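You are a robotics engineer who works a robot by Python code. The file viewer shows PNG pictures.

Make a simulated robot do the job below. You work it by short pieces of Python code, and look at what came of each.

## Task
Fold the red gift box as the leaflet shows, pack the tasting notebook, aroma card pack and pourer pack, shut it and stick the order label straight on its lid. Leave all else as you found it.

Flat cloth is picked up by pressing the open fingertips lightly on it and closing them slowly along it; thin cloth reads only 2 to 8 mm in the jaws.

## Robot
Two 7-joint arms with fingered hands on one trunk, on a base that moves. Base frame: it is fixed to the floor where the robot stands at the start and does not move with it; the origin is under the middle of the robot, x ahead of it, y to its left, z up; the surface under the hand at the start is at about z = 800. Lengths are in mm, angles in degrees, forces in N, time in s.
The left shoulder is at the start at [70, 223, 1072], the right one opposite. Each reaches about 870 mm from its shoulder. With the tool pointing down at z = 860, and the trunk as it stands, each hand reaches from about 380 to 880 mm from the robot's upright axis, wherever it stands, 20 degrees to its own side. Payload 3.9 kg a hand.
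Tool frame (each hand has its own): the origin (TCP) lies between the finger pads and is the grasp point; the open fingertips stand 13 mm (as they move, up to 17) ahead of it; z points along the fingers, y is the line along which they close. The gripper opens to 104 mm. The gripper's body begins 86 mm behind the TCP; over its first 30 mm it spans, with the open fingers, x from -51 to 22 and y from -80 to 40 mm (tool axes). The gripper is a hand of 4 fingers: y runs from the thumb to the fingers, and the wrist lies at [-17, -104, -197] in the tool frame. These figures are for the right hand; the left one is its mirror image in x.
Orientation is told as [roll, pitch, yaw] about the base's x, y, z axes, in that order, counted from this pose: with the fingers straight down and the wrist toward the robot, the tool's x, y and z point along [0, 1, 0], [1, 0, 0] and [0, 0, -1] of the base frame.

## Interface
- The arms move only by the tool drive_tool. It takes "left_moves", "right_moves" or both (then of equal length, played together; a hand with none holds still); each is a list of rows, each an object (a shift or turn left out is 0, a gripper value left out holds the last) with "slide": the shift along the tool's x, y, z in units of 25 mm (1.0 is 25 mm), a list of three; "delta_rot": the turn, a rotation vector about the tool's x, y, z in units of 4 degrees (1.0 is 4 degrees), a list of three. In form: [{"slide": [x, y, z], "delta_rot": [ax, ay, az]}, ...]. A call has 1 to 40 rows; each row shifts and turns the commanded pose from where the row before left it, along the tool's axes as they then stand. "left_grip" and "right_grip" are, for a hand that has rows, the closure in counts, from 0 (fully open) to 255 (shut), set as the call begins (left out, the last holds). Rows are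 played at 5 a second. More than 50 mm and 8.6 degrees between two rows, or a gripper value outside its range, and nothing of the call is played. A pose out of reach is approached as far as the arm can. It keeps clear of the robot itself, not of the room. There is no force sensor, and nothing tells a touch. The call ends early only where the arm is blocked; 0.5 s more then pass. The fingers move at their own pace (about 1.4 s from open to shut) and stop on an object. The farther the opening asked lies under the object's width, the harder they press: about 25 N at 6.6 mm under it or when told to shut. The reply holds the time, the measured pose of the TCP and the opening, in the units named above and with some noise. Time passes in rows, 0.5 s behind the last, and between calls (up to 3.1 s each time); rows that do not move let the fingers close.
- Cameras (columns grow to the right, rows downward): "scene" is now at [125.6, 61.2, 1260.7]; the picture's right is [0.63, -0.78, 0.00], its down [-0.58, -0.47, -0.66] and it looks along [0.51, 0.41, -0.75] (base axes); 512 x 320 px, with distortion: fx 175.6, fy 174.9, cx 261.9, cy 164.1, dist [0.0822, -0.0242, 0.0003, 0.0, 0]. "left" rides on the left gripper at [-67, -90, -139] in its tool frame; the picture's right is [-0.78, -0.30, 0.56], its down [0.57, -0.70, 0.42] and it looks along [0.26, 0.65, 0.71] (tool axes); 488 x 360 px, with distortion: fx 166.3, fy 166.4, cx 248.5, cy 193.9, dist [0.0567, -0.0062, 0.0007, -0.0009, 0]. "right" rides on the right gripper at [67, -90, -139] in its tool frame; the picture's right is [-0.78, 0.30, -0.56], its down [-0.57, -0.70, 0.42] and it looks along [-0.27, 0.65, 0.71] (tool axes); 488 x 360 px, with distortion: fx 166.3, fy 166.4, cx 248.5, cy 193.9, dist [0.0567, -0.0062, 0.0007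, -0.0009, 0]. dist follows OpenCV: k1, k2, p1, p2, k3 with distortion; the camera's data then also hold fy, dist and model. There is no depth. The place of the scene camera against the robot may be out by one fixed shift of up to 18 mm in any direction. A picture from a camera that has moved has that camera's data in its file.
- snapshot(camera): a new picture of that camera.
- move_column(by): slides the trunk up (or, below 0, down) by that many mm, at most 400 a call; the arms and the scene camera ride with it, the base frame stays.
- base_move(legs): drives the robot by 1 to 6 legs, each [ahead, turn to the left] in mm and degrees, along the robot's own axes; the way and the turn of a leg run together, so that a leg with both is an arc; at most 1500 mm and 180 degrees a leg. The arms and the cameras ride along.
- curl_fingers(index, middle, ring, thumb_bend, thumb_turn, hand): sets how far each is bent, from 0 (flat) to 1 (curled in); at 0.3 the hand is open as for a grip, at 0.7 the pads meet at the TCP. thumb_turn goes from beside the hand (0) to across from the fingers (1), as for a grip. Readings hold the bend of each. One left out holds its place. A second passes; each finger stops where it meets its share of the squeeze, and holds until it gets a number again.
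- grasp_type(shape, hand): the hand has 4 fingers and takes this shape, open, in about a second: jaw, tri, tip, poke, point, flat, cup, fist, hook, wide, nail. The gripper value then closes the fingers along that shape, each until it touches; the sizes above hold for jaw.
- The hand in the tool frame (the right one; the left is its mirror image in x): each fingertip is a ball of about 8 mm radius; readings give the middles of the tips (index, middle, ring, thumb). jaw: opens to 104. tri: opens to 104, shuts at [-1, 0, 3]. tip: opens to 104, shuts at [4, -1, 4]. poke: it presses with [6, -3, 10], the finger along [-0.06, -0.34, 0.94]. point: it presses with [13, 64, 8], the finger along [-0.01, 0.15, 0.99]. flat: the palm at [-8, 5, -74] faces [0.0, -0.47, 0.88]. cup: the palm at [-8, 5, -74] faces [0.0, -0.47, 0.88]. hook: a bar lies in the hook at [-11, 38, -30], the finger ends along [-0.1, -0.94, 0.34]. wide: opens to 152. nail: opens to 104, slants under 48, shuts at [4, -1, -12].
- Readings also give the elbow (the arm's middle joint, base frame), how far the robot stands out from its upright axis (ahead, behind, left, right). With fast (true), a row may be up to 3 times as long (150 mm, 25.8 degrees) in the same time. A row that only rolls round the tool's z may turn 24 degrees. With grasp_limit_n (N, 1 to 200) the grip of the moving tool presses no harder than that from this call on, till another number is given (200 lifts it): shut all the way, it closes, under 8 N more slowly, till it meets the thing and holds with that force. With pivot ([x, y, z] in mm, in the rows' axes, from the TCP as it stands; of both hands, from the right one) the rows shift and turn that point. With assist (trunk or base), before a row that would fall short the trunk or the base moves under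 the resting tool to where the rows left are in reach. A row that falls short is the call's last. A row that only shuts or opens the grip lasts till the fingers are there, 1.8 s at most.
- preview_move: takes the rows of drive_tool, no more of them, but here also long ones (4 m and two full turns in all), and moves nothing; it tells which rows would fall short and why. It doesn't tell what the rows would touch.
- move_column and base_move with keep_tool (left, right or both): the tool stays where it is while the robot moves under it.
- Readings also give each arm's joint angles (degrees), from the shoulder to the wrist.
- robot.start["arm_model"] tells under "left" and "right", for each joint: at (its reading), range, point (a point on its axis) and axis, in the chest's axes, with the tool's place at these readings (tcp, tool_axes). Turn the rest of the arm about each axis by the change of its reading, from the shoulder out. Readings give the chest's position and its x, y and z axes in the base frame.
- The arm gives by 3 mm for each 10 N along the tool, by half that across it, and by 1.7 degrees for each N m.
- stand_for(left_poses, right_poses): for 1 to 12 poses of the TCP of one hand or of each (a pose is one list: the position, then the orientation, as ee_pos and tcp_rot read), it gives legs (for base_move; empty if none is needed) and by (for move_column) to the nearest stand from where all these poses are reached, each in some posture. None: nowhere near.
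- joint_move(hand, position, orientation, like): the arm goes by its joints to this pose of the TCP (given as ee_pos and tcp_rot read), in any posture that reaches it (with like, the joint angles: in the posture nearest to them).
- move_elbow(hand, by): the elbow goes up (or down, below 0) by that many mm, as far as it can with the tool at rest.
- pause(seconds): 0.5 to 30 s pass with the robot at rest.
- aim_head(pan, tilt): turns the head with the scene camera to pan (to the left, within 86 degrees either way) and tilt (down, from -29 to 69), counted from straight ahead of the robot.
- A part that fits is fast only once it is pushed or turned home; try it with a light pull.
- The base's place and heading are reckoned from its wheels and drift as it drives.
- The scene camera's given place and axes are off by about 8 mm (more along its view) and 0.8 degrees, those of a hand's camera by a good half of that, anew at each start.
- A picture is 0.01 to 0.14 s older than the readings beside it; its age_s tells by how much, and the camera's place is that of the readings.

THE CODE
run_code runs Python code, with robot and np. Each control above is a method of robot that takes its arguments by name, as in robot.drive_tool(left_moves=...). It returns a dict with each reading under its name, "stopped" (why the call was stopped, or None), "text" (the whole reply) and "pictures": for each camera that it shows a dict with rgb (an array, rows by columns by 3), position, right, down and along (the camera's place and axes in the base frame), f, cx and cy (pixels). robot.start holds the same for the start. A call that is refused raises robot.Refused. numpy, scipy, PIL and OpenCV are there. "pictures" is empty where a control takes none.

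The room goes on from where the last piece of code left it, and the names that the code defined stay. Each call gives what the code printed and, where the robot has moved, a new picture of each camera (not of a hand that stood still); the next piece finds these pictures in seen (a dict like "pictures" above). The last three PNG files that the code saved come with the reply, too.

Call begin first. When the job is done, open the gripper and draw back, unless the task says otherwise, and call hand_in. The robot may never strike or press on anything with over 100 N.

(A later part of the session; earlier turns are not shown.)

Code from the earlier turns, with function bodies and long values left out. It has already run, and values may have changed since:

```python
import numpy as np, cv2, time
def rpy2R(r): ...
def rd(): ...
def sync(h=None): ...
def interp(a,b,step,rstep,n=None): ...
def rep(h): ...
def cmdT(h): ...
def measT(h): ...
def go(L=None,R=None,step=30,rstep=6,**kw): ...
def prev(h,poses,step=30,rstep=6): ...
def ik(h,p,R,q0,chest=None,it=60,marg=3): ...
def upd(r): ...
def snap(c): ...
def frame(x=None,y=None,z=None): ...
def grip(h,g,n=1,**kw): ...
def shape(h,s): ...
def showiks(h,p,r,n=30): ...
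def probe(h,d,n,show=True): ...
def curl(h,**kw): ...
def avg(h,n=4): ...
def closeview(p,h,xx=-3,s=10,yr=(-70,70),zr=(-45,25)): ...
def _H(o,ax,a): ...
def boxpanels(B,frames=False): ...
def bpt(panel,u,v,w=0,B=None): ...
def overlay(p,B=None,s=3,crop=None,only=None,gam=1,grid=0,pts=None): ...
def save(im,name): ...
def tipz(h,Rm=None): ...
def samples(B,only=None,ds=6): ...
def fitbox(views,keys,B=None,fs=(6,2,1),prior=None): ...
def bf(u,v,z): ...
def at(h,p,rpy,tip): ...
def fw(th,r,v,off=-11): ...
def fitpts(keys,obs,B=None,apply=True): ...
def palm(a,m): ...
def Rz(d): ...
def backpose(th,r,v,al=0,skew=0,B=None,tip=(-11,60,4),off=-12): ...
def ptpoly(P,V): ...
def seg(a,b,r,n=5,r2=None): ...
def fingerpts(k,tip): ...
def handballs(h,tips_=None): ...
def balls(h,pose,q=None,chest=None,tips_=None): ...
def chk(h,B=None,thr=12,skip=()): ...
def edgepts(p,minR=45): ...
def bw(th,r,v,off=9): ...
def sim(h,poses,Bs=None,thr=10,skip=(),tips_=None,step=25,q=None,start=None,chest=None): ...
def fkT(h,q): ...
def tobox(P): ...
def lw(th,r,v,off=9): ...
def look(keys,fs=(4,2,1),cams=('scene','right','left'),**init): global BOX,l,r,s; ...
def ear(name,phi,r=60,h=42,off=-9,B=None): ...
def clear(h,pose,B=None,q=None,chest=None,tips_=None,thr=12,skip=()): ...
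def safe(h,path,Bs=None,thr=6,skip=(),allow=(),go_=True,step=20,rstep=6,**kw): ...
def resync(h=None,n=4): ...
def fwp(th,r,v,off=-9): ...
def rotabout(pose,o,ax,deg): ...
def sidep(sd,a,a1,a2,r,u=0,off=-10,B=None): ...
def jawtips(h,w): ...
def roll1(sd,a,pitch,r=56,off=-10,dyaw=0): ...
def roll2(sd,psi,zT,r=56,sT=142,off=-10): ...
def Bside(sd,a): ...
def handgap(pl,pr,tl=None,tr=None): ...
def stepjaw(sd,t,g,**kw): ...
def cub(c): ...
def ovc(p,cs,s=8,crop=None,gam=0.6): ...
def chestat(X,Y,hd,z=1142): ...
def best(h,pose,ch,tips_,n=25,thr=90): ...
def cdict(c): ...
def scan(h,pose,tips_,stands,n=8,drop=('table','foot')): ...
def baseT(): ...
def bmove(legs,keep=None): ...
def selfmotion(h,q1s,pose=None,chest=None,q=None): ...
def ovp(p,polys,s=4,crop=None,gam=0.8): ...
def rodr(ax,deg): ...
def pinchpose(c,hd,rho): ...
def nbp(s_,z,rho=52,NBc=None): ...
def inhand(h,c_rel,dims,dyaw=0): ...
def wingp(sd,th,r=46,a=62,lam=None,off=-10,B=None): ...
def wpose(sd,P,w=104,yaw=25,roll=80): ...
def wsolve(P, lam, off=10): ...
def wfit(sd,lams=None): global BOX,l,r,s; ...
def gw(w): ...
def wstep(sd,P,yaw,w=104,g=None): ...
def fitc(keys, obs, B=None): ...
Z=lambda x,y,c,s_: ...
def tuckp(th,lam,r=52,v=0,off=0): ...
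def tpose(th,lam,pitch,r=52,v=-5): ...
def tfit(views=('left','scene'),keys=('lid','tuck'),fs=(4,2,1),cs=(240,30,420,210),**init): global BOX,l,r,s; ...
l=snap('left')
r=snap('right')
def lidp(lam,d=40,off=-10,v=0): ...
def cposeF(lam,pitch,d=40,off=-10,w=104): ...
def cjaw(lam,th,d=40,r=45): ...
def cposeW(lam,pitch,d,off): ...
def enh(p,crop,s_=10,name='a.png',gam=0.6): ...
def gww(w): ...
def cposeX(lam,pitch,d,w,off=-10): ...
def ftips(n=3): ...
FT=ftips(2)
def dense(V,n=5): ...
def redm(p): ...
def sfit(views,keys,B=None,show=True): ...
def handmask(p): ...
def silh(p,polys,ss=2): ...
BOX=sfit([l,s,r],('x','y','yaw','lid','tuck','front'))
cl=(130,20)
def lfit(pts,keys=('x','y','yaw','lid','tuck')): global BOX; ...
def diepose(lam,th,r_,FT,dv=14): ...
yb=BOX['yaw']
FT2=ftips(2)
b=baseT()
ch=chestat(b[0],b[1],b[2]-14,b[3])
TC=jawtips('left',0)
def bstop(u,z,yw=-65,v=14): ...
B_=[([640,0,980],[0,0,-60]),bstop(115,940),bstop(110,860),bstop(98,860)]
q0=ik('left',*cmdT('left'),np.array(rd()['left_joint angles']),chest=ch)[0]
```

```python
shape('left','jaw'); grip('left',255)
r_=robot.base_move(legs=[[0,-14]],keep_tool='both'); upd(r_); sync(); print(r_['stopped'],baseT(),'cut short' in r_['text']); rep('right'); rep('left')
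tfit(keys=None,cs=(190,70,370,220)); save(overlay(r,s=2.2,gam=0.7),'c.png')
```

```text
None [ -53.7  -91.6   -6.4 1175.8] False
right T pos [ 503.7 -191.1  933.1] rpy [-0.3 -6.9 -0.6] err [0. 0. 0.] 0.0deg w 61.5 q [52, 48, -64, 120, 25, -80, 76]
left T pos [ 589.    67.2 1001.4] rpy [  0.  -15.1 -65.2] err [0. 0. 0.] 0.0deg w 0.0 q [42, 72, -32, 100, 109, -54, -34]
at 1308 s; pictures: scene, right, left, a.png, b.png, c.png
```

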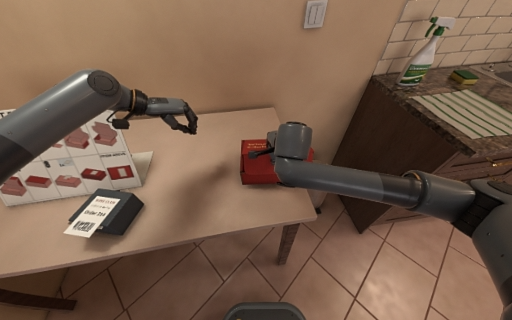

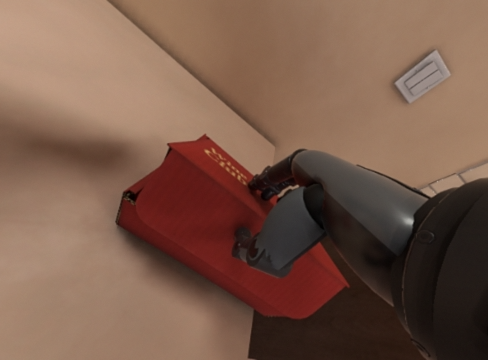

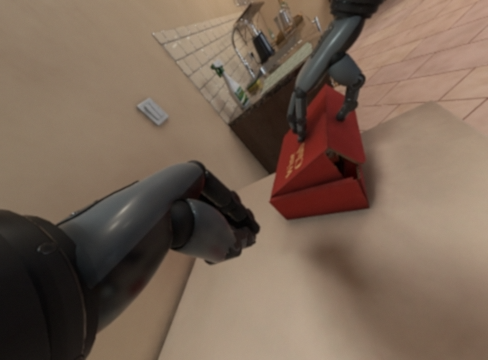

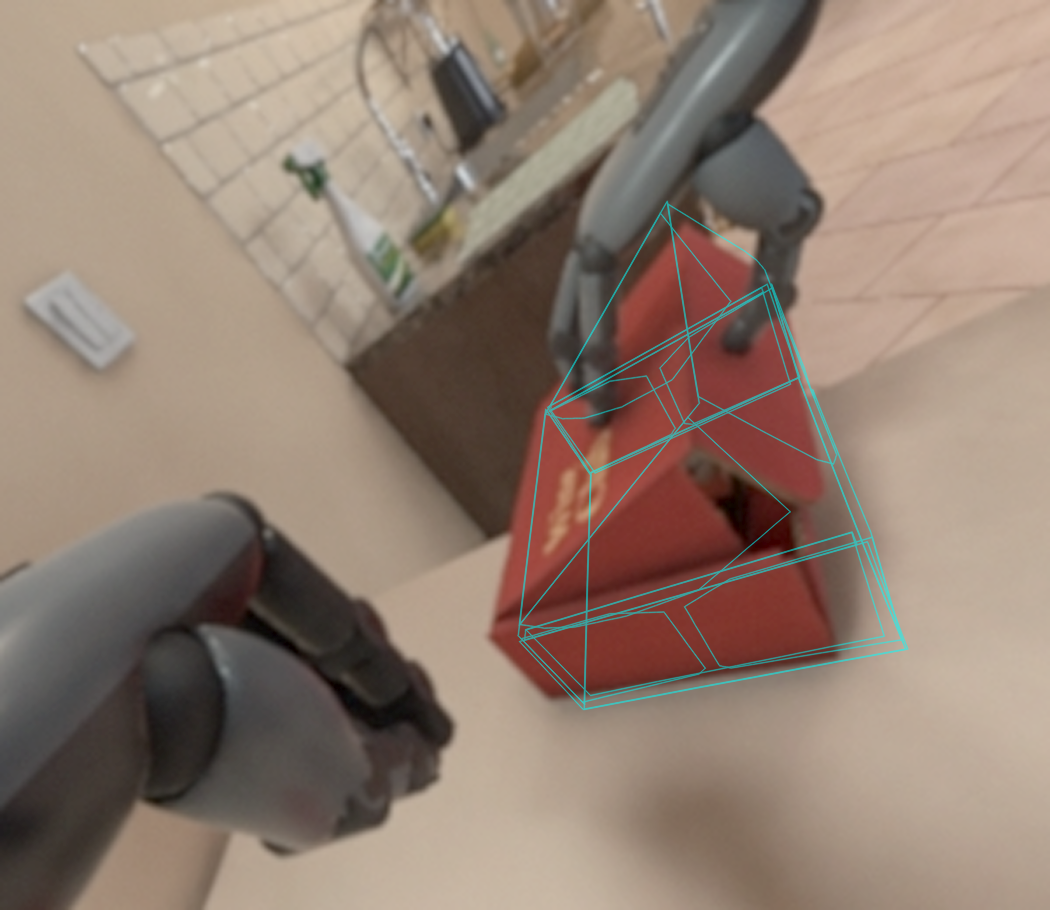

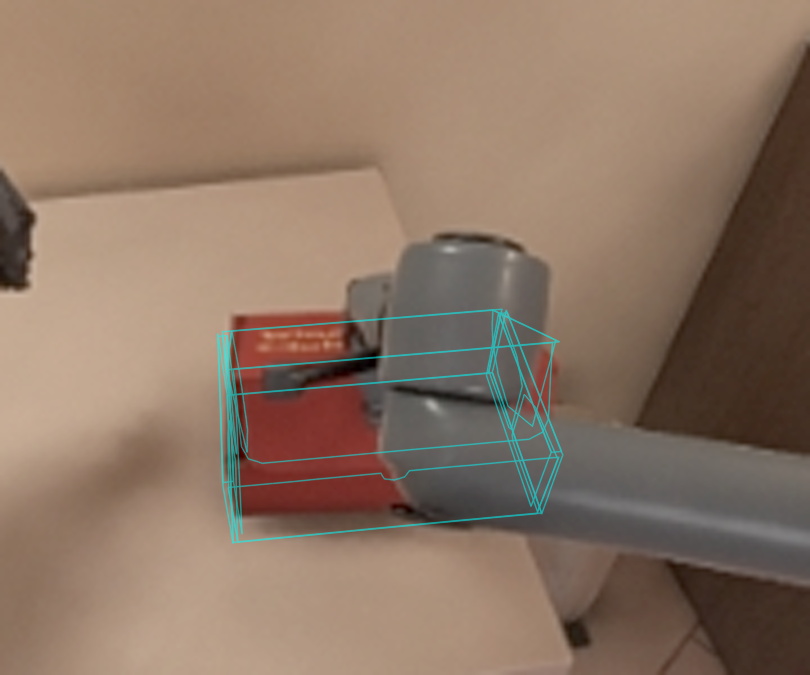

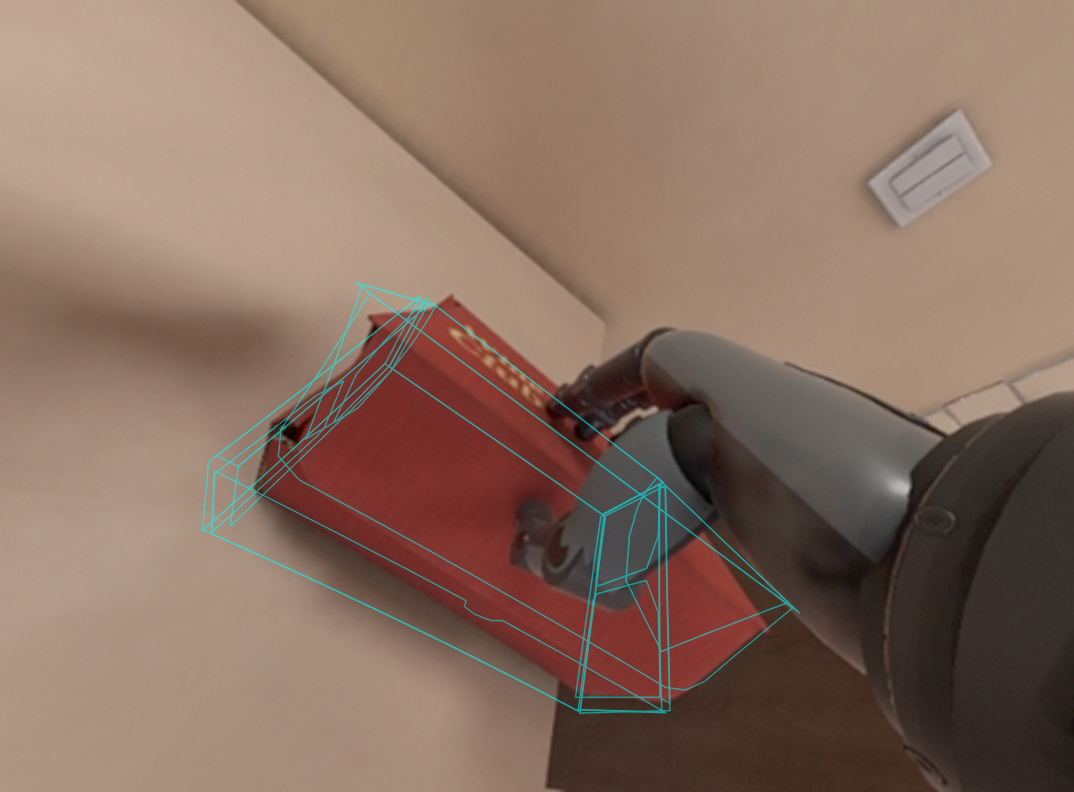

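```python
import inspect
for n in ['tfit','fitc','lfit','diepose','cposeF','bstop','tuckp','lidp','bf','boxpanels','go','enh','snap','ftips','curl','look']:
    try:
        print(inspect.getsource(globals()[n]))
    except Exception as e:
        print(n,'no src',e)
print(BOX, yb)
rep('left'); rep('right')
```

```text
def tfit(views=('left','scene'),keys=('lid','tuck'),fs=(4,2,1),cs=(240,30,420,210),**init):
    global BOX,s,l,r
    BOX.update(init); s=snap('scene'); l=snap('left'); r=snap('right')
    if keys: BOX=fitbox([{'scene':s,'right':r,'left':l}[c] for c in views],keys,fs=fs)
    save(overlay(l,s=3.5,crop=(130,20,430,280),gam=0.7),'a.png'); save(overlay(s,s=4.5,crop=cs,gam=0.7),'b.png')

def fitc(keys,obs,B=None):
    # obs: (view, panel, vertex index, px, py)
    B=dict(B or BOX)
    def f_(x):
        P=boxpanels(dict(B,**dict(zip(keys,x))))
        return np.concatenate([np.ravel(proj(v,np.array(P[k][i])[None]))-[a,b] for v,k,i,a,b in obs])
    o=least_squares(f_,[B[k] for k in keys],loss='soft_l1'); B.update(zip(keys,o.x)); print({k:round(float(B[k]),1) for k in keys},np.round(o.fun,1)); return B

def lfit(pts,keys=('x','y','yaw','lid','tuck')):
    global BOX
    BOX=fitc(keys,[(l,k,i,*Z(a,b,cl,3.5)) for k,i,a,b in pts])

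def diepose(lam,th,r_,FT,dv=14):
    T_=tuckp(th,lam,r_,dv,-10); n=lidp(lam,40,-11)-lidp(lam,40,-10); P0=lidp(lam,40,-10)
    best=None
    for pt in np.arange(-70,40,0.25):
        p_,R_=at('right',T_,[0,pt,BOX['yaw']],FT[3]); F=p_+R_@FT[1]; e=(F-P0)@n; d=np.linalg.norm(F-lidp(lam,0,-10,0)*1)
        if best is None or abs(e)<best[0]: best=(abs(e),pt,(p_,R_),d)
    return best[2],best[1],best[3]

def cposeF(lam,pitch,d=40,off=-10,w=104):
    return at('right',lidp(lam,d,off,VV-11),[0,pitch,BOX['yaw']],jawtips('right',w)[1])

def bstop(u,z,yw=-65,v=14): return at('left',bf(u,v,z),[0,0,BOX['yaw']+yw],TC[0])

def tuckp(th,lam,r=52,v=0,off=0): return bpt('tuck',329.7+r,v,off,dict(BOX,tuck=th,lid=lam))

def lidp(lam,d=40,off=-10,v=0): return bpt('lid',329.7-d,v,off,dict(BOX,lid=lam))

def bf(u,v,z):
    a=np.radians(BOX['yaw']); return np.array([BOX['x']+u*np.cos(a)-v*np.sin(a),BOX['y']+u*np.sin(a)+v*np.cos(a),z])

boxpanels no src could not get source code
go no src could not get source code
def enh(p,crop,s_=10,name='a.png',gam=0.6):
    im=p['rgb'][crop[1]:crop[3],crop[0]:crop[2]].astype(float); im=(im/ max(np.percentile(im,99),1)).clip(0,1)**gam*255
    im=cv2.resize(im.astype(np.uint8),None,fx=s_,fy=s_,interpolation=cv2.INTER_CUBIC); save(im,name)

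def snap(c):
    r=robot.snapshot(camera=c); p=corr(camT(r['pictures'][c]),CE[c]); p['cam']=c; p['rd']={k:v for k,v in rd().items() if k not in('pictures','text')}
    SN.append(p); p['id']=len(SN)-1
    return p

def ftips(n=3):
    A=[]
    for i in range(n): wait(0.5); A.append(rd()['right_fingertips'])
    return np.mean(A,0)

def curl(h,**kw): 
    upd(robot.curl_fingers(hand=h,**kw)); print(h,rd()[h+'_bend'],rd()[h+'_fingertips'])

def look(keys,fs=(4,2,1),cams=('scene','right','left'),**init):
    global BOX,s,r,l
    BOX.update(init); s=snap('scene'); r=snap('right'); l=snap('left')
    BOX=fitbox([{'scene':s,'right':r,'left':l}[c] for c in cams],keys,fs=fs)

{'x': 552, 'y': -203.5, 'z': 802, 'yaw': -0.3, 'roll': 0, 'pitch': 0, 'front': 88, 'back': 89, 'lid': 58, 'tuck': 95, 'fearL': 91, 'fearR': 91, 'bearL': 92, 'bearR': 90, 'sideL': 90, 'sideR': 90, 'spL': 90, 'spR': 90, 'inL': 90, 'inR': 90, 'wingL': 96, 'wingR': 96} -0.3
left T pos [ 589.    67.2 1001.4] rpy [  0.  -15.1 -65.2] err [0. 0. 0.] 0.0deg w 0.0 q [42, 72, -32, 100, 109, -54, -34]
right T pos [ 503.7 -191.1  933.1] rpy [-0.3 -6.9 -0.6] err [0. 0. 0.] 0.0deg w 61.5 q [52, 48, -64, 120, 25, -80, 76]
at 1308 s; pictures: none, as the robot has not moved
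```

```python
s=snap('scene'); l=snap('left'); r=snap('right')
enh(l,(130,20,430,280),3.5,'a.png',0.7); enh(s,(240,30,440,230),5,'b.png',0.7); enh(r,(0,0,488,360),2.2,'c.png',0.7)
print(cl)
P=boxpanels(BOX)
for k in P: print(k,np.round(P[k]).astype(int).tolist())
print(rd()['right_fingertips'], rd()['right_bend'])
```

```text
(130, 20)
base [[467, -335, 802], [468, -72, 802], [637, -72, 802], [636, -335, 802]]
front [[467, -331, 802], [468, -76, 802], [466, -76, 883], [465, -192, 883], [465, -195, 876], [465, -203, 873], [465, -211, 876], [465, -214, 883], [464, -331, 883]]
back [[636, -331, 802], [637, -76, 802], [638, -76, 884], [637, -331, 884]]
lid [[637, -323, 884], [638, -85, 884], [501, -84, 973], [500, -322, 973]]
tuck [[500, -317, 973], [501, -89, 973], [474, -89, 921], [469, -93, 912], [467, -103, 908], [466, -303, 908], [468, -313, 912], [472, -317, 921]]
fearL [[468, -76, 805], [544, -77, 807], [549, -77, 812], [547, -77, 868], [521, -77, 879], [466, -76, 881]]
bearL [[637, -76, 805], [562, -79, 806], [557, -79, 810], [558, -79, 867], [583, -78, 878], [638, -76, 881]]
sideL [[468, -72, 802], [468, -72, 883], [638, -72, 883], [638, -72, 802]]
spL [[471, -72, 883], [471, -80, 883], [634, -80, 883], [634, -72, 883]]
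inL [[471, -80, 883], [474, -80, 805], [631, -80, 805], [634, -80, 883]]
wingL [[638, -85, 884], [627, -86, 874], [611, -88, 865], [581, -90, 860], [540, -92, 862], [489, -92, 895], [507, -84, 969]]
fearR [[467, -331, 805], [542, -330, 807], [547, -330, 812], [545, -330, 868], [520, -330, 879], [464, -331, 881]]
bearR [[636, -331, 805], [560, -331, 806], [555, -331, 810], [556, -331, 867], [581, -331, 878], [637, -331, 881]]
sideR [[466, -335, 802], [466, -335, 883], [636, -335, 883], [636, -335, 802]]
spR [[470, -335, 883], [470, -327, 883], [633, -327, 883], [633, -335, 883]]
inR [[470, -327, 883], [473, -327, 805], [630, -327, 805], [633, -327, 883]]
wingR [[637, -323, 884], [626, -321, 874], [610, -320, 865], [580, -317, 860], [539, -315, 862], [488, -315, 895], [506, -322, 969]]
[[12.8, 54.9, 4.3], [-11.5, 56.4, 5.5], [-35.1, 59.4, 0.9], [5.9, -19.8, -5.7]] [0.33, 0.32, 0.3, 0.5, 0.98]
at 1308 s; pictures: a.png, b.png, c.png
```

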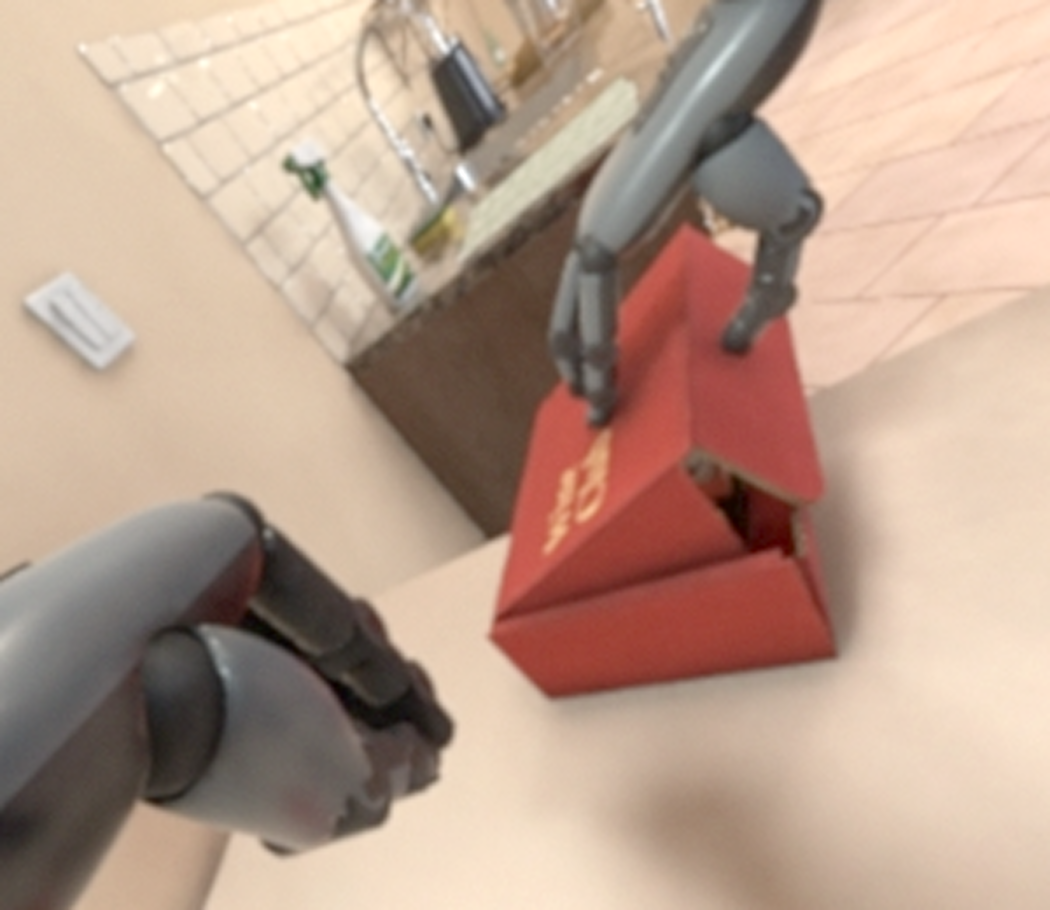

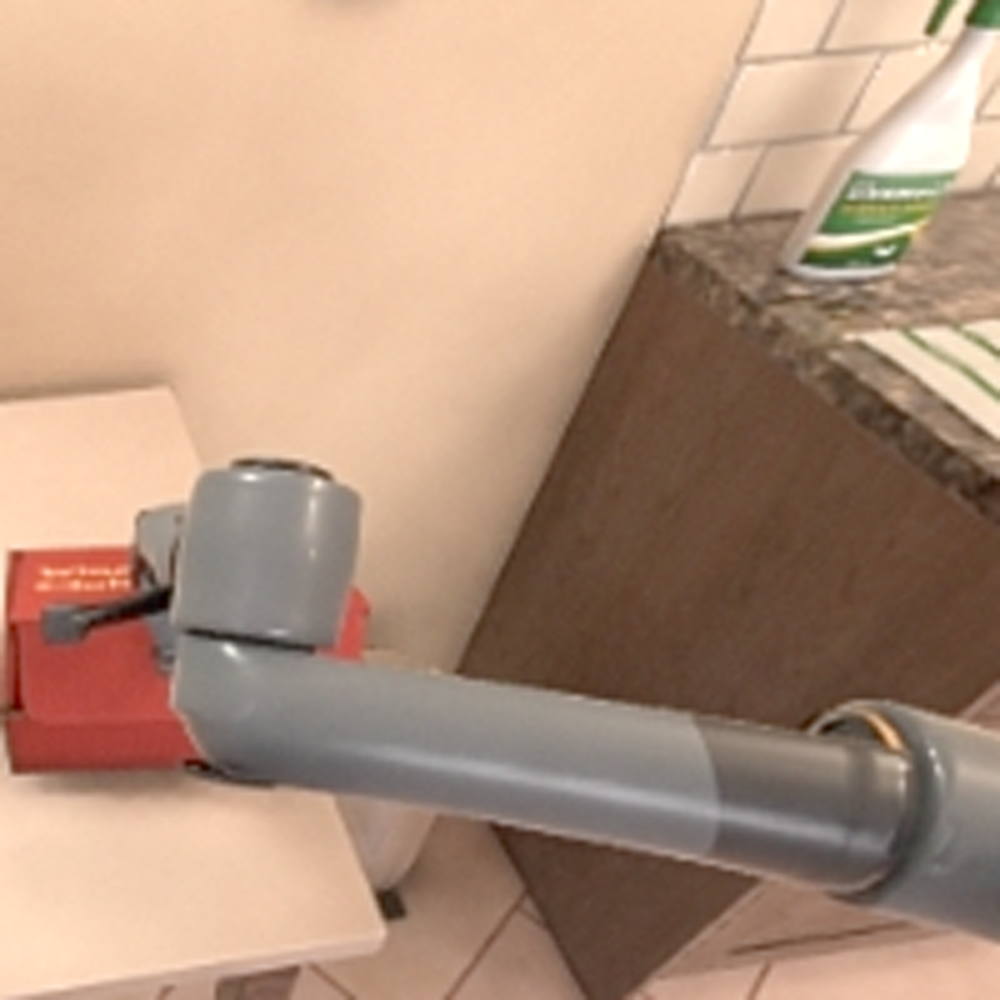

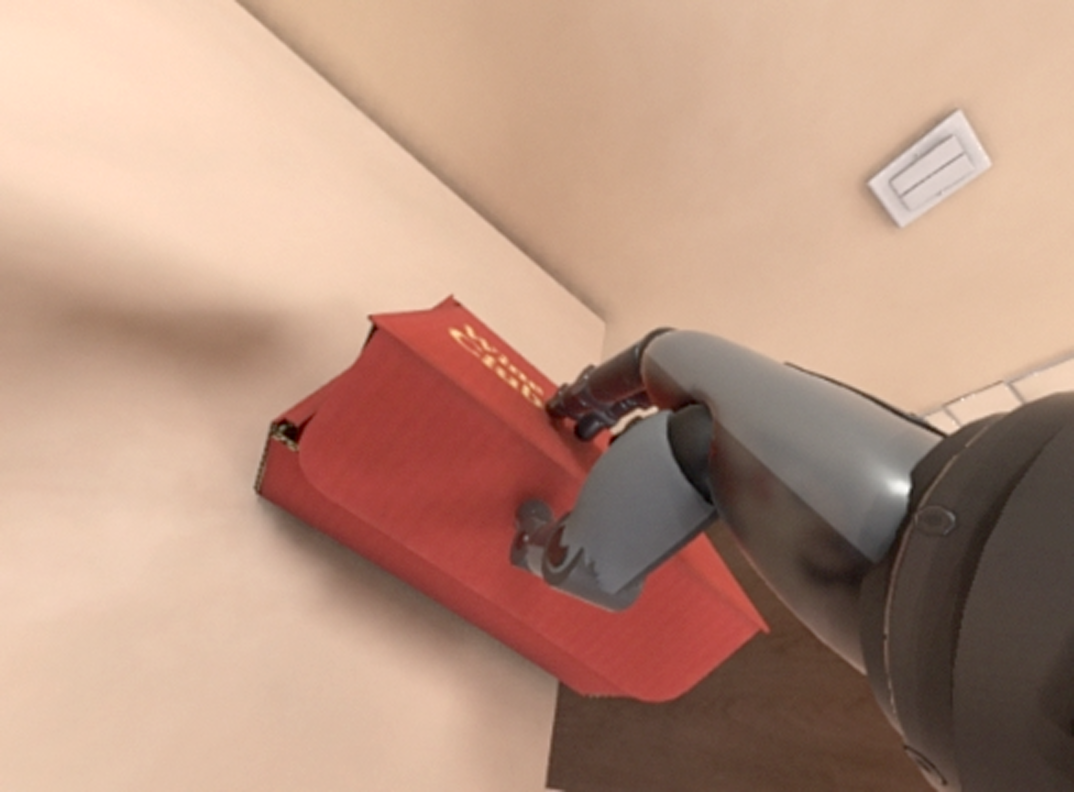

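```python
def Zr(a,b,s_=2.2): return ((a+0.5)/s_-0.5,(b+0.5)/s_-0.5)
obs=[(l,k,i,*Z(a,b,cl,3.5)) for k,i,a,b in [('lid',2,688,450),('sideL',2,490,635),('sideL',3,552,697),('sideL',0,836,655),('lid',3,690,226)]]
obs+=[(r,k,i,*Zr(a,b)) for k,i,a,b in [('lid',2,369,317),('lid',1,452,295),('lid',3,768,631),('sideL',0,254,490)]]
BOX=fitc(('x','y','yaw','lid'),obs,dict(BOX,x=580,y=-208,yaw=-4,lid=65,tuck=88)); yb=BOX['yaw']
save(overlay(l,s=3.5,crop=(130,20,430,280),gam=0.7),'a.png'); save(overlay(r,s=3.5,crop=(90,110,390,340),gam=0.7),'b.png')
```

```text
{'x': 567.7, 'y': -211.5, 'yaw': -4.6, 'lid': 66.5} [-1.1  0.5 -0.6 -0.4 -0.3  0.4  1.7  0.8 -1.  -0.   0.6  0.1  5.8  4.7
 -2.6 -0.  -2.6  1.7]
at 1308 s; pictures: a.png, b.png
```

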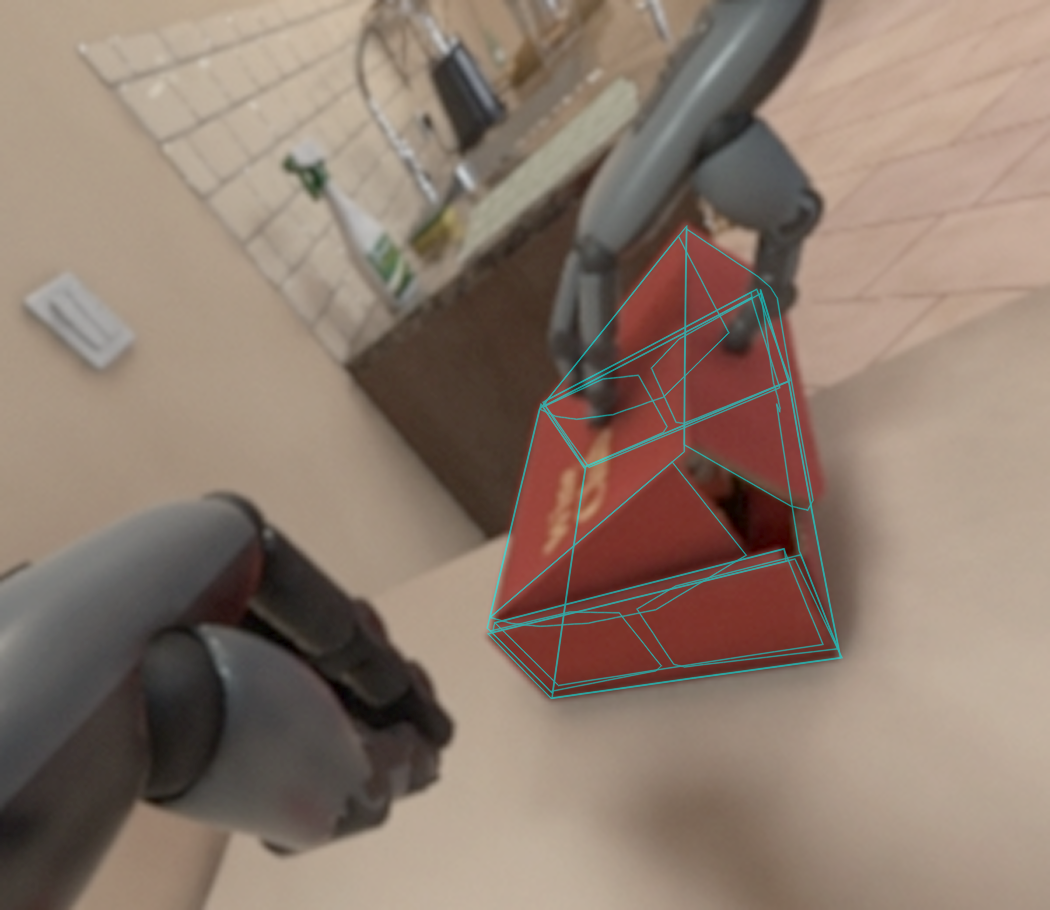

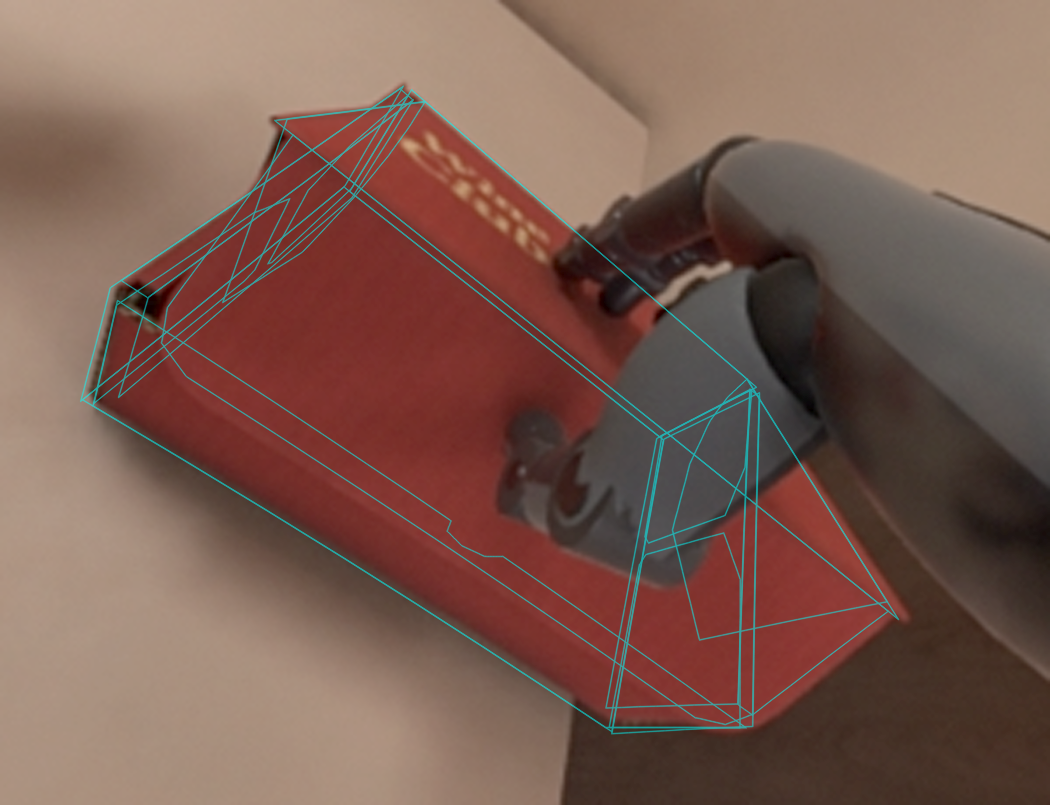

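```python
BOX['tuck']=82
curl('right',thumb_bend=0.5)
FT=ftips(); print(np.round(FT,1))
p_,R_=measT('right')
for f in FT: print(np.round(tobox(p_+R_@f),1))
for lam,th,r_ in [(66,82,38),(60,82,42),(54,82,45),(54,95,45),(54,110,45),(60,110,45),(66,110,45),(70,106,42)]:
    ps,pt,d=diepose(lam,th,r_,FT); print(lam,th,r_,np.round(ps[0]),pt,round(d))
```

```text
right [0.33, 0.3, 0.3, 0.41, 0.98] [[11.4, 55.7, 3.6], [-10.8, 59.3, 4.4], [-35.1, 59.4, 0.9], [2.2, -41.3, 3.4]]
[[ 11.8  57.1   2.5]
 [-10.7  59.5   4.4]
 [-35.1  59.4   0.9]
 [  2.7 -35.5   3.2]]
[ -9.1  31.2 937.4]
[ -4.9   8.9 935.9]
[ -3.7 -15.4 939.6]
[-100.1   15.6  926. ]
66 82 38 [ 513. -196.  933.] -4.75 68
60 82 42 [ 516. -196.  946.] -1.75 65
54 82 45 [ 521. -196.  959.] 2.25 63
54 95 45 [ 527. -197.  953.] 0.25 71
54 110 45 [ 537. -198.  945.] 0.25 83
60 110 45 [ 531. -197.  933.] -5.75 83
66 110 45 [ 527. -197.  920.] -11.75 83
70 106 42 [ 522. -197.  913.] -13.75 81
at 1311 s; pictures: scene, right
```

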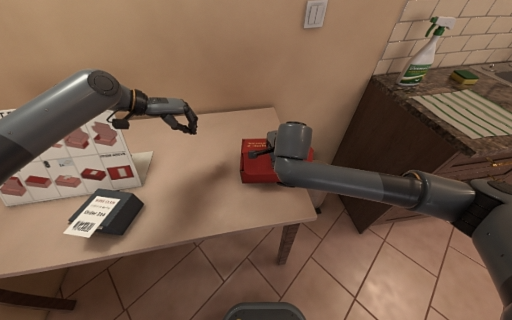

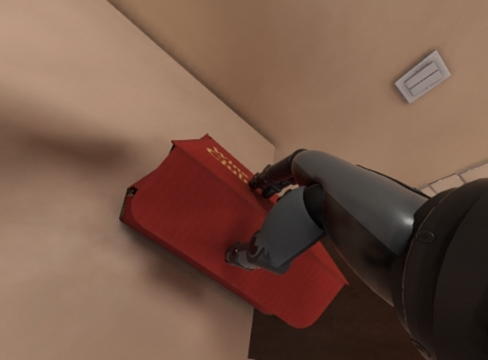

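```python
FT=ftips(); print(np.round(FT,1))
FT0=np.array([[12,57,3],[-11,59.5,4],[-35,59.4,1],[5,-22,0.]])
ps,pt,d=diepose(52,72,42,FT0); print(ps[0],pt,d)
print(prev('right',[ps]))
go(R=[ps],step=6,rstep=2)
FT=ftips(); print(np.round(FT,1), rd()['right_bend'])
tfit(keys=None,lid=53,tuck=72)
```

```text
[[ 12.5  58.3   2.7]
 [-11.   60.4   3.6]
 [-35.1  59.4   0.9]
 [  2.7 -35.5   3.2]]
[ 508.80590017 -197.78592846  971.9245071 ] 1.25 44.44597726863433
every row is in reach
right fingertips at the last pose, as now bent (base frame): [[604.0, 6.0, 969.0], [608.0, -18.0, 966.0], [614.0, -41.0, 969.0], [513.0, -28.0, 970.0]]
right T pos [ 509.7 -198.3  972.5] rpy [-0.1  1.3 -4.5] err [ 0.9 -0.6  0.6] 0.1deg w 79.0 q [58, 46, -58, 117, 40, -88, 73]
[[ 11.5  58.8   2.4]
 [-11.   60.4   3.6]
 [-35.1  59.4   0.9]
 [  2.7 -35.5   3.2]] [0.3, 0.3, 0.3, 0.6, 0.98]
at 1316 s; pictures: scene, right, a.png, b.png
```

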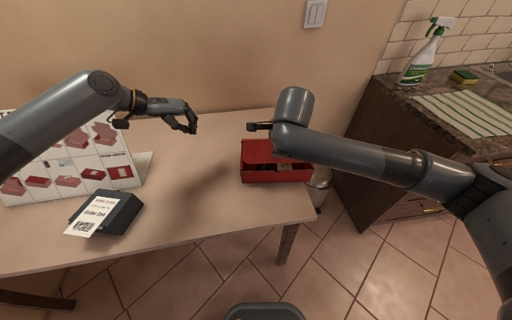

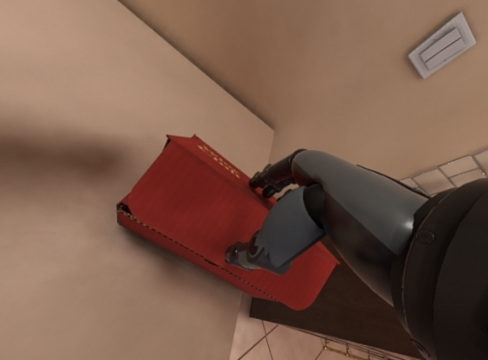

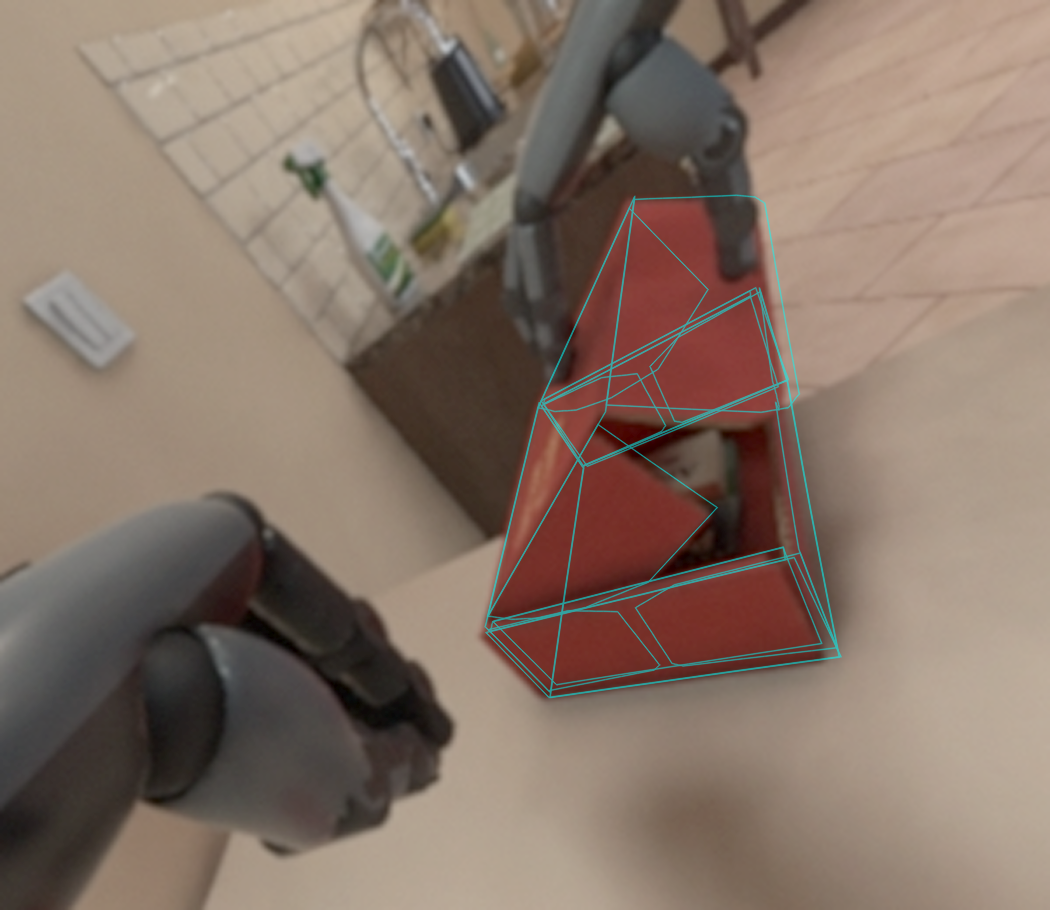

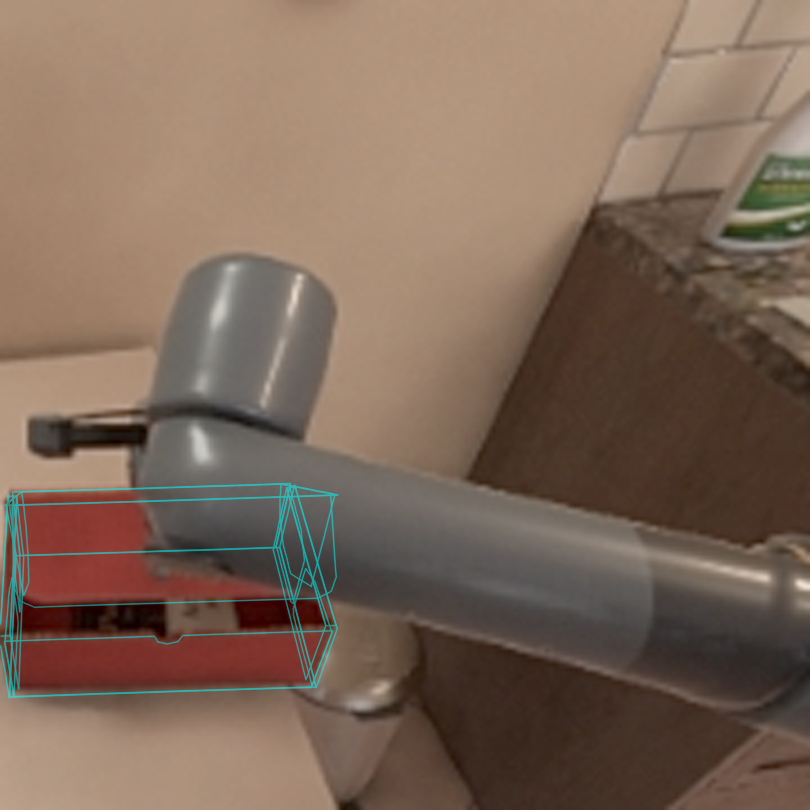

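```python
BOX.update(lid=54,tuck=76)
print(TC)
path=[([660,0,990],[0,0,-65]),bstop(120,945,-75),bstop(114,862,-75)]
q=sim('left',path,thr=25)
print(prev('left',path))
for lam,th,r_ in [(54,76,50),(54,95,48),(54,112,46),(60,112,46),(66,112,46),(70,106,42)]:
    ps,pt,d=diepose(lam,th,r_,FT); print(lam,th,r_,np.round(ps[0]),pt,round(d))
```

```text
[[-7.   8.   3.5]
 [11.   8.   4. ]
 [30.   8.   0. ]
 [-0.  -8.   2. ]]
  0 [65, 51, -48, 76, 93, -67, -27] ikerr 0 elb [314, 251, 1147] {}
  1 [82, 12, -49, 28, 91, -68, -50] ikerr 29 elb [340, 41, 1161] {}
  2 [76, 10, -52, 28, 91, -61, -53] ikerr 37 elb [333, 42, 1122] {'f0-back': 19, 'f0-lid': 19, 'thumb-back': 18, 'thumb-lid': 18}
left hand would fall short: row 2, 3 (row 2: the arm is stretched; short by 40.0 mm and 3.0 degrees; no clear posture reaches the last pose from here; it does with the base 100.0 mm ahead and 0.0 to the left; it does with the tool turned by [15.0, -26.0, 0.0] degrees about the base axes; with assist the robot looks for a place from which the rows are in reach)
left fingertips at the last pose, as now bent (base frame): [[710.0, 33.0, 861.0], [726.0, 42.0, 862.0], [743.0, 50.0, 865.0], [714.0, 42.0, 864.0]]
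54 76 50 [ 515. -196.  961.] 1.0 56
54 95 48 [ 526. -197.  951.] -1.0 70
54 112 46 [ 538. -198.  943.] 0.75 86
60 112 46 [ 533. -197.  931.] -5.25 86
66 112 46 [ 528. -197.  918.] -11.25 86
70 106 42 [ 522. -197.  913.] -13.0 82
at 1316 s; pictures: scene
```

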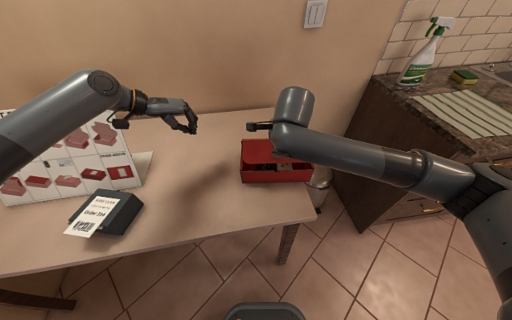

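```python
q0=np.array(rd()['left_joint angles'],float)
def bstop2(u,z,yw,pt,v=14,ro=0): return at('left',bf(u,v,z),[ro,pt,BOX['yaw']+yw],TC[0])
for v in (14,35):
  for yw in (-90,-75,-60):
    for pt in (-15,-25,-35,-45):
        ps=bstop2(100,862,yw,pt,v); q=q0.copy()
        for t in interp(cmdT('left'),ps,40,10): q,e,a=ik('left',*t,q)
        print(v,yw,pt,'e %.0f'%e,np.round(q).astype(int).tolist(),clear('left',ps,None,q,tips_=TC,thr=14),'gap',round(handgap(ps,diepose(54,112,46,FT)[0],TC,FT)))
```

```text
14 -90 -15 e 47 [77, 6, -29, 12, 94, -72, -84] ['f0-back 4', 'f0-lid 4', 'thumb-back 9', 'thumb-lid 9'] gap 48
14 -90 -25 e 46 [77, 6, -16, 6, 93, -74, -93] ['f0-back 4', 'f0-lid 4', 'thumb-back 7', 'thumb-lid 7'] gap 50
14 -90 -35 e 53 [60, 9, -7, 34, 90, -76, -85] ['f0-back 4', 'f0-lid 4', 'thumb-back 7', 'thumb-lid 7'] gap 52
14 -90 -45 e 63 [58, 6, 6, 31, 89, -80, -91] ['f0-back 4', 'f0-lid 5', 'thumb-back 5', 'thumb-lid 5'] gap 56
14 -75 -15 e 1 [73, 9, -34, 21, 94, -59, -70] ['f0-back 4', 'f0-lid 4', 'thumb-back -2', 'thumb-lid -2', 'cam-lid 7', 'cam-wingL 7'] gap 47
14 -75 -25 e 0 [69, 13, -36, 25, 108, -57, -77] ['f0-back 3', 'f0-lid 3', 'thumb-back -6', 'thumb-lid -6', 'cam-lid 9', 'cam-wingL 9'] gap 44
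14 -75 -35 e 2 [66, 8, -5, 21, 91, -63, -88] ['f0-back 3', 'f0-lid 3', 'thumb-back -9', 'thumb-lid -6'] gap 44
14 -75 -45 e 15 [68, 7, 9, 10, 92, -67, -101] ['f0-back 2', 'f0-lid 2', 'thumb-back -13', 'thumb-lid -10', 'thumb-wingL 5', 'palm-back 12', 'palm-lid 5', 'palm-sideL 11', 'palm-spL 11', 'palm-inL 14', 'palm-wingL 5', 'flange-back 6', 'flange-lid 9', 'flange-bearL 9', 'flange-sideL 4', 'flange-spL 5', 'flange-inL 10', 'flange-wingL 9'] gap 46
14 -60 -15 e 0 [62, 25, -54, 59, 86, -40, -29] ['f0-back 5', 'f0-lid 5', 'thumb-back -8', 'thumb-lid -9', 'cam-lid -14', 'cam-tuck -5', 'cam-wingL -7'] gap 38
14 -60 -25 e 0 [56, 27, -49, 63, 92, -33, -39] ['f0-back 3', 'f0-lid 3', 'thumb-back -9', 'thumb-lid -10', 'flange-lid 14', 'flange-wingL 14', 'cam-lid -8', 'cam-tuck 5', 'cam-wingL -20'] gap 36
14 -60 -35 e 0 [50, 25, -40, 62, 102, -31, -56] ['f0-back 1', 'f0-lid 1', 'thumb-back -9', 'thumb-lid -11', 'palm-lid -1', 'palm-wingL -1', 'flange-lid -3', 'flange-wingL -3', 'cam-lid 12', 'cam-wingL -6'] gap 34
14 -60 -45 e 0 [45, 19, -28, 58, 112, -36, -77] ['f0-back -1', 'f0-lid -1', 'thumb-back -9', 'thumb-lid -15', 'thumb-wingL 7', 'palm-lid -11', 'palm-sideL 10', 'palm-spL 10', 'palm-inL 11', 'palm-wingL -11', 'flange-lid -7', 'flange-bearL 6', 'flange-sideL 1', 'flange-spL 1', 'flange-inL 4', 'flange-wingL -7', 'cam-fearL -4', 'cam-sideL -10', 'cam-spL -10', 'cam-inL -4', 'cam-wingL 4'] gap 35
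35 -90 -15 e 43 [76, 8, -28, 14, 93, -73, -85] ['f0-back 4', 'f0-lid 4', 'thumb-back 9', 'thumb-lid 9'] gap 50
35 -90 -25 e 45 [75, 8, -16, 10, 93, -76, -92] ['f0-back 4', 'f0-lid 4', 'thumb-back 7', 'thumb-lid 7'] gap 54
35 -90 -35 e 51 [60, 10, -6, 33, 90, -78, -86] ['f0-back 4', 'f0-lid 4', 'thumb-back 7', 'thumb-lid 7', 'thumb-wingL 13'] gap 59
35 -90 -45 e 62 [58, 8, 7, 31, 89, -82, -92] ['f0-back 4', 'f0-lid 5', 'thumb-back 5', 'thumb-lid 5', 'thumb-bearL 10', 'thumb-sideL 11', 'thumb-spL 10', 'thumb-inL 11', 'thumb-wingL 6'] gap 66
35 -75 -15 e 0 [70, 15, -44, 30, 103, -58, -67] ['f0-back 4', 'f0-lid 4', 'thumb-back -2', 'thumb-lid -2'] gap 50
35 -75 -25 e 0 [66, 17, -37, 31, 108, -58, -76] ['f0-back 3', 'f0-lid 3', 'thumb-back -6', 'thumb-lid -6'] gap 50
35 -75 -35 e 1 [65, 10, -7, 21, 94, -65, -89] ['f0-back 3', 'f0-lid 3', 'thumb-back -9', 'thumb-lid -6', 'thumb-spL 12', 'thumb-inL 12', 'thumb-wingL 6'] gap 53
35 -75 -45 e 13 [67, 9, 10, 11, 92, -69, -101] ['f0-back 2', 'f0-lid 2', 'thumb-back -13', 'thumb-lid -10', 'thumb-bearL 4', 'thumb-sideL 5', 'thumb-spL -0', 'thumb-inL -0', 'thumb-wingL -8', 'palm-lid 13', 'palm-wingL 13'] gap 57
35 -60 -15 e 0 [61, 28, -53, 61, 87, -41, -31] ['f0-back 5', 'f0-lid 5', 'thumb-back -8', 'thumb-lid -9', 'cam-lid -11', 'cam-tuck -1', 'cam-wingL -11'] gap 48
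35 -60 -25 e 0 [54, 29, -48, 64, 93, -35, -41] ['f0-back 3', 'f0-lid 3', 'thumb-back -9', 'thumb-lid -10', 'cam-lid 4', 'cam-wingL 1'] gap 45
35 -60 -35 e 0 [48, 27, -39, 64, 103, -33, -58] ['f0-back 1', 'f0-lid 1', 'thumb-back -9', 'thumb-lid -11', 'thumb-wingL 3', 'palm-lid 7', 'palm-wingL 7', 'flange-lid 12', 'flange-wingL 12'] gap 46
35 -60 -45 e 0 [44, 22, -27, 59, 113, -37, -78] ['f0-back -1', 'f0-lid -1', 'thumb-back -9', 'thumb-lid -15', 'thumb-bearL 10', 'thumb-sideL 12', 'thumb-spL 5', 'thumb-inL 5', 'thumb-wingL -13', 'palm-lid -4', 'palm-wingL -4', 'flange-lid 14', 'flange-sideL 13', 'flange-spL 13', 'flange-wingL 14', 'cam-fearL 13', 'cam-sideL 8', 'cam-spL 8'] gap 47
at 1316 s; pictures: none, as the robot has not moved
```

```python
print([j['range'] for j in robot.start['arm_model']['right']['joints']] if 'joints' in robot.start['arm_model']['right'] else robot.start['arm_model']['right'])
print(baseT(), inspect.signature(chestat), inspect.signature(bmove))
qL0=np.array(rd()['left_joint angles'],float); qR0=np.array(rd()['right_joint angles'],float)
Rs=[cmdT('right')]+[diepose(*a,FT)[0] for a in [(54,112,46),(66,112,46),(70,106,42)]]+[cposeF(92,-25,40)]
for X,Y,hd in [(-54,-92,-6.4),(-54,-92,-18),(-20,-92,-18),(0,-92,-18),(0,-92,-25),(-20,-92,-25)]:
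    ch=chestat(X,Y,hd,1176); ps=bstop2(100,862,-82,-5,14); q=qL0.copy()
    for t in interp(cmdT('left'),ps,40,10): q,e,a=ik('left',*t,q,chest=ch)
    print(X,Y,hd,'L e %.0f'%e,np.round(q).astype(int).tolist())
    q=qR0.copy()
    for t in Rs:
        q,e,a=ik('right',*t,q,chest=ch); print('     R e %.0f'%e,np.round(q).astype(int).tolist())
```

```text
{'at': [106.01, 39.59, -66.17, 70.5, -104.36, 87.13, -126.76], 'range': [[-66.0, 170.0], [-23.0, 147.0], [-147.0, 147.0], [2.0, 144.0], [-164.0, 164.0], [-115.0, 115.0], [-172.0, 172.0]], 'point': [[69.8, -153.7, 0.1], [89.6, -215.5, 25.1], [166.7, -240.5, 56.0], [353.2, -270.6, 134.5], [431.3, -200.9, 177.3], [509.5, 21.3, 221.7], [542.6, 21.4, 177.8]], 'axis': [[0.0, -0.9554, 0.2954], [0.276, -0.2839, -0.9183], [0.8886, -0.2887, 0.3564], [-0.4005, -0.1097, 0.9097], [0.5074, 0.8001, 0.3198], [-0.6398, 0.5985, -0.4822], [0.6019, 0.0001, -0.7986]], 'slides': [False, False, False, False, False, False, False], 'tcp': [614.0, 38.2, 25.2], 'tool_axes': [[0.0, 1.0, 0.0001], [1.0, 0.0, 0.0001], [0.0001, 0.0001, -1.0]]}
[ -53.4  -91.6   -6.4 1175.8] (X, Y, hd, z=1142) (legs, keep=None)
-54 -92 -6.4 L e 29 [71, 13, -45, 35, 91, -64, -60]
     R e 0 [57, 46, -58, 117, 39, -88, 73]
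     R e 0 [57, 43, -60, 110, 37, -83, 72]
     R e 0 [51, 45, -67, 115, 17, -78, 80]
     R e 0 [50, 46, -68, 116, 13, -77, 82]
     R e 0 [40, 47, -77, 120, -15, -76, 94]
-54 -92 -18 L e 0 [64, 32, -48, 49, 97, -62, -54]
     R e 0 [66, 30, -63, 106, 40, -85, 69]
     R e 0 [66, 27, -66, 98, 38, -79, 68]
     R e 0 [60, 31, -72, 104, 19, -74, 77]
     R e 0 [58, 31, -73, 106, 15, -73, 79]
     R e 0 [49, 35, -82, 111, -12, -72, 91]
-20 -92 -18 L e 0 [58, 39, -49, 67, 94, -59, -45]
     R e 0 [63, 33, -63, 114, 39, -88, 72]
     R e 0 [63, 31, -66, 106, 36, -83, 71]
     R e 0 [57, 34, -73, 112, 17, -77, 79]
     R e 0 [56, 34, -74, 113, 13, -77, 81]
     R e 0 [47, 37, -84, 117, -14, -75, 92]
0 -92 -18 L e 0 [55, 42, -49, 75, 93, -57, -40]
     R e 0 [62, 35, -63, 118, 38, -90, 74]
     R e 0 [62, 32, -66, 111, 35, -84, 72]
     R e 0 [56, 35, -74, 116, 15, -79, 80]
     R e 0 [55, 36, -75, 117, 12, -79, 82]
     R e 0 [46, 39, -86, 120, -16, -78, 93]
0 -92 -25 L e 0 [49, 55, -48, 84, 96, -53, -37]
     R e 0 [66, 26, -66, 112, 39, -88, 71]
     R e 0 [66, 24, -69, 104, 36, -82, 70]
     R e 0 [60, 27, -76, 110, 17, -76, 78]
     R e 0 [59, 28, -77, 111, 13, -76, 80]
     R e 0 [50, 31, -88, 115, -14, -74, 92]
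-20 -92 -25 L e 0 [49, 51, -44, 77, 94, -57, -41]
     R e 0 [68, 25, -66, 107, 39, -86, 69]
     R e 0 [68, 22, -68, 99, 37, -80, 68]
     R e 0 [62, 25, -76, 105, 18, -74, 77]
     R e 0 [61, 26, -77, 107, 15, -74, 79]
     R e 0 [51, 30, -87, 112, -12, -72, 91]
at 1316 s; pictures: none, as the robot has not moved
```

```python
bmove([[35,-15]],'both'); print(baseT())
rep('left'); rep('right')
tfit(keys=None,cs=(170,40,350,220))
```

```text
base None [ -18.8  -99.5  -21.4 1175.6] False [ 16. 118. -29. 110. 164. -35. -67.]
[ -18.8  -99.5  -21.4 1175.6]
left T pos [588.7  68.6 999.5] rpy [  0.1 -15.2 -65.2] err [0. 0. 0.] 0.0deg w 0.0 q [16, 118, -29, 110, 164, -35, -67]
right T pos [ 511.7 -199.7  972.4] rpy [-0.2  1.1 -4.6] err [0. 0. 0.] 0.0deg w 79.0 q [66, 28, -65, 110, 39, -87, 71]
at 1320 s; pictures: scene, a.png, b.png
```

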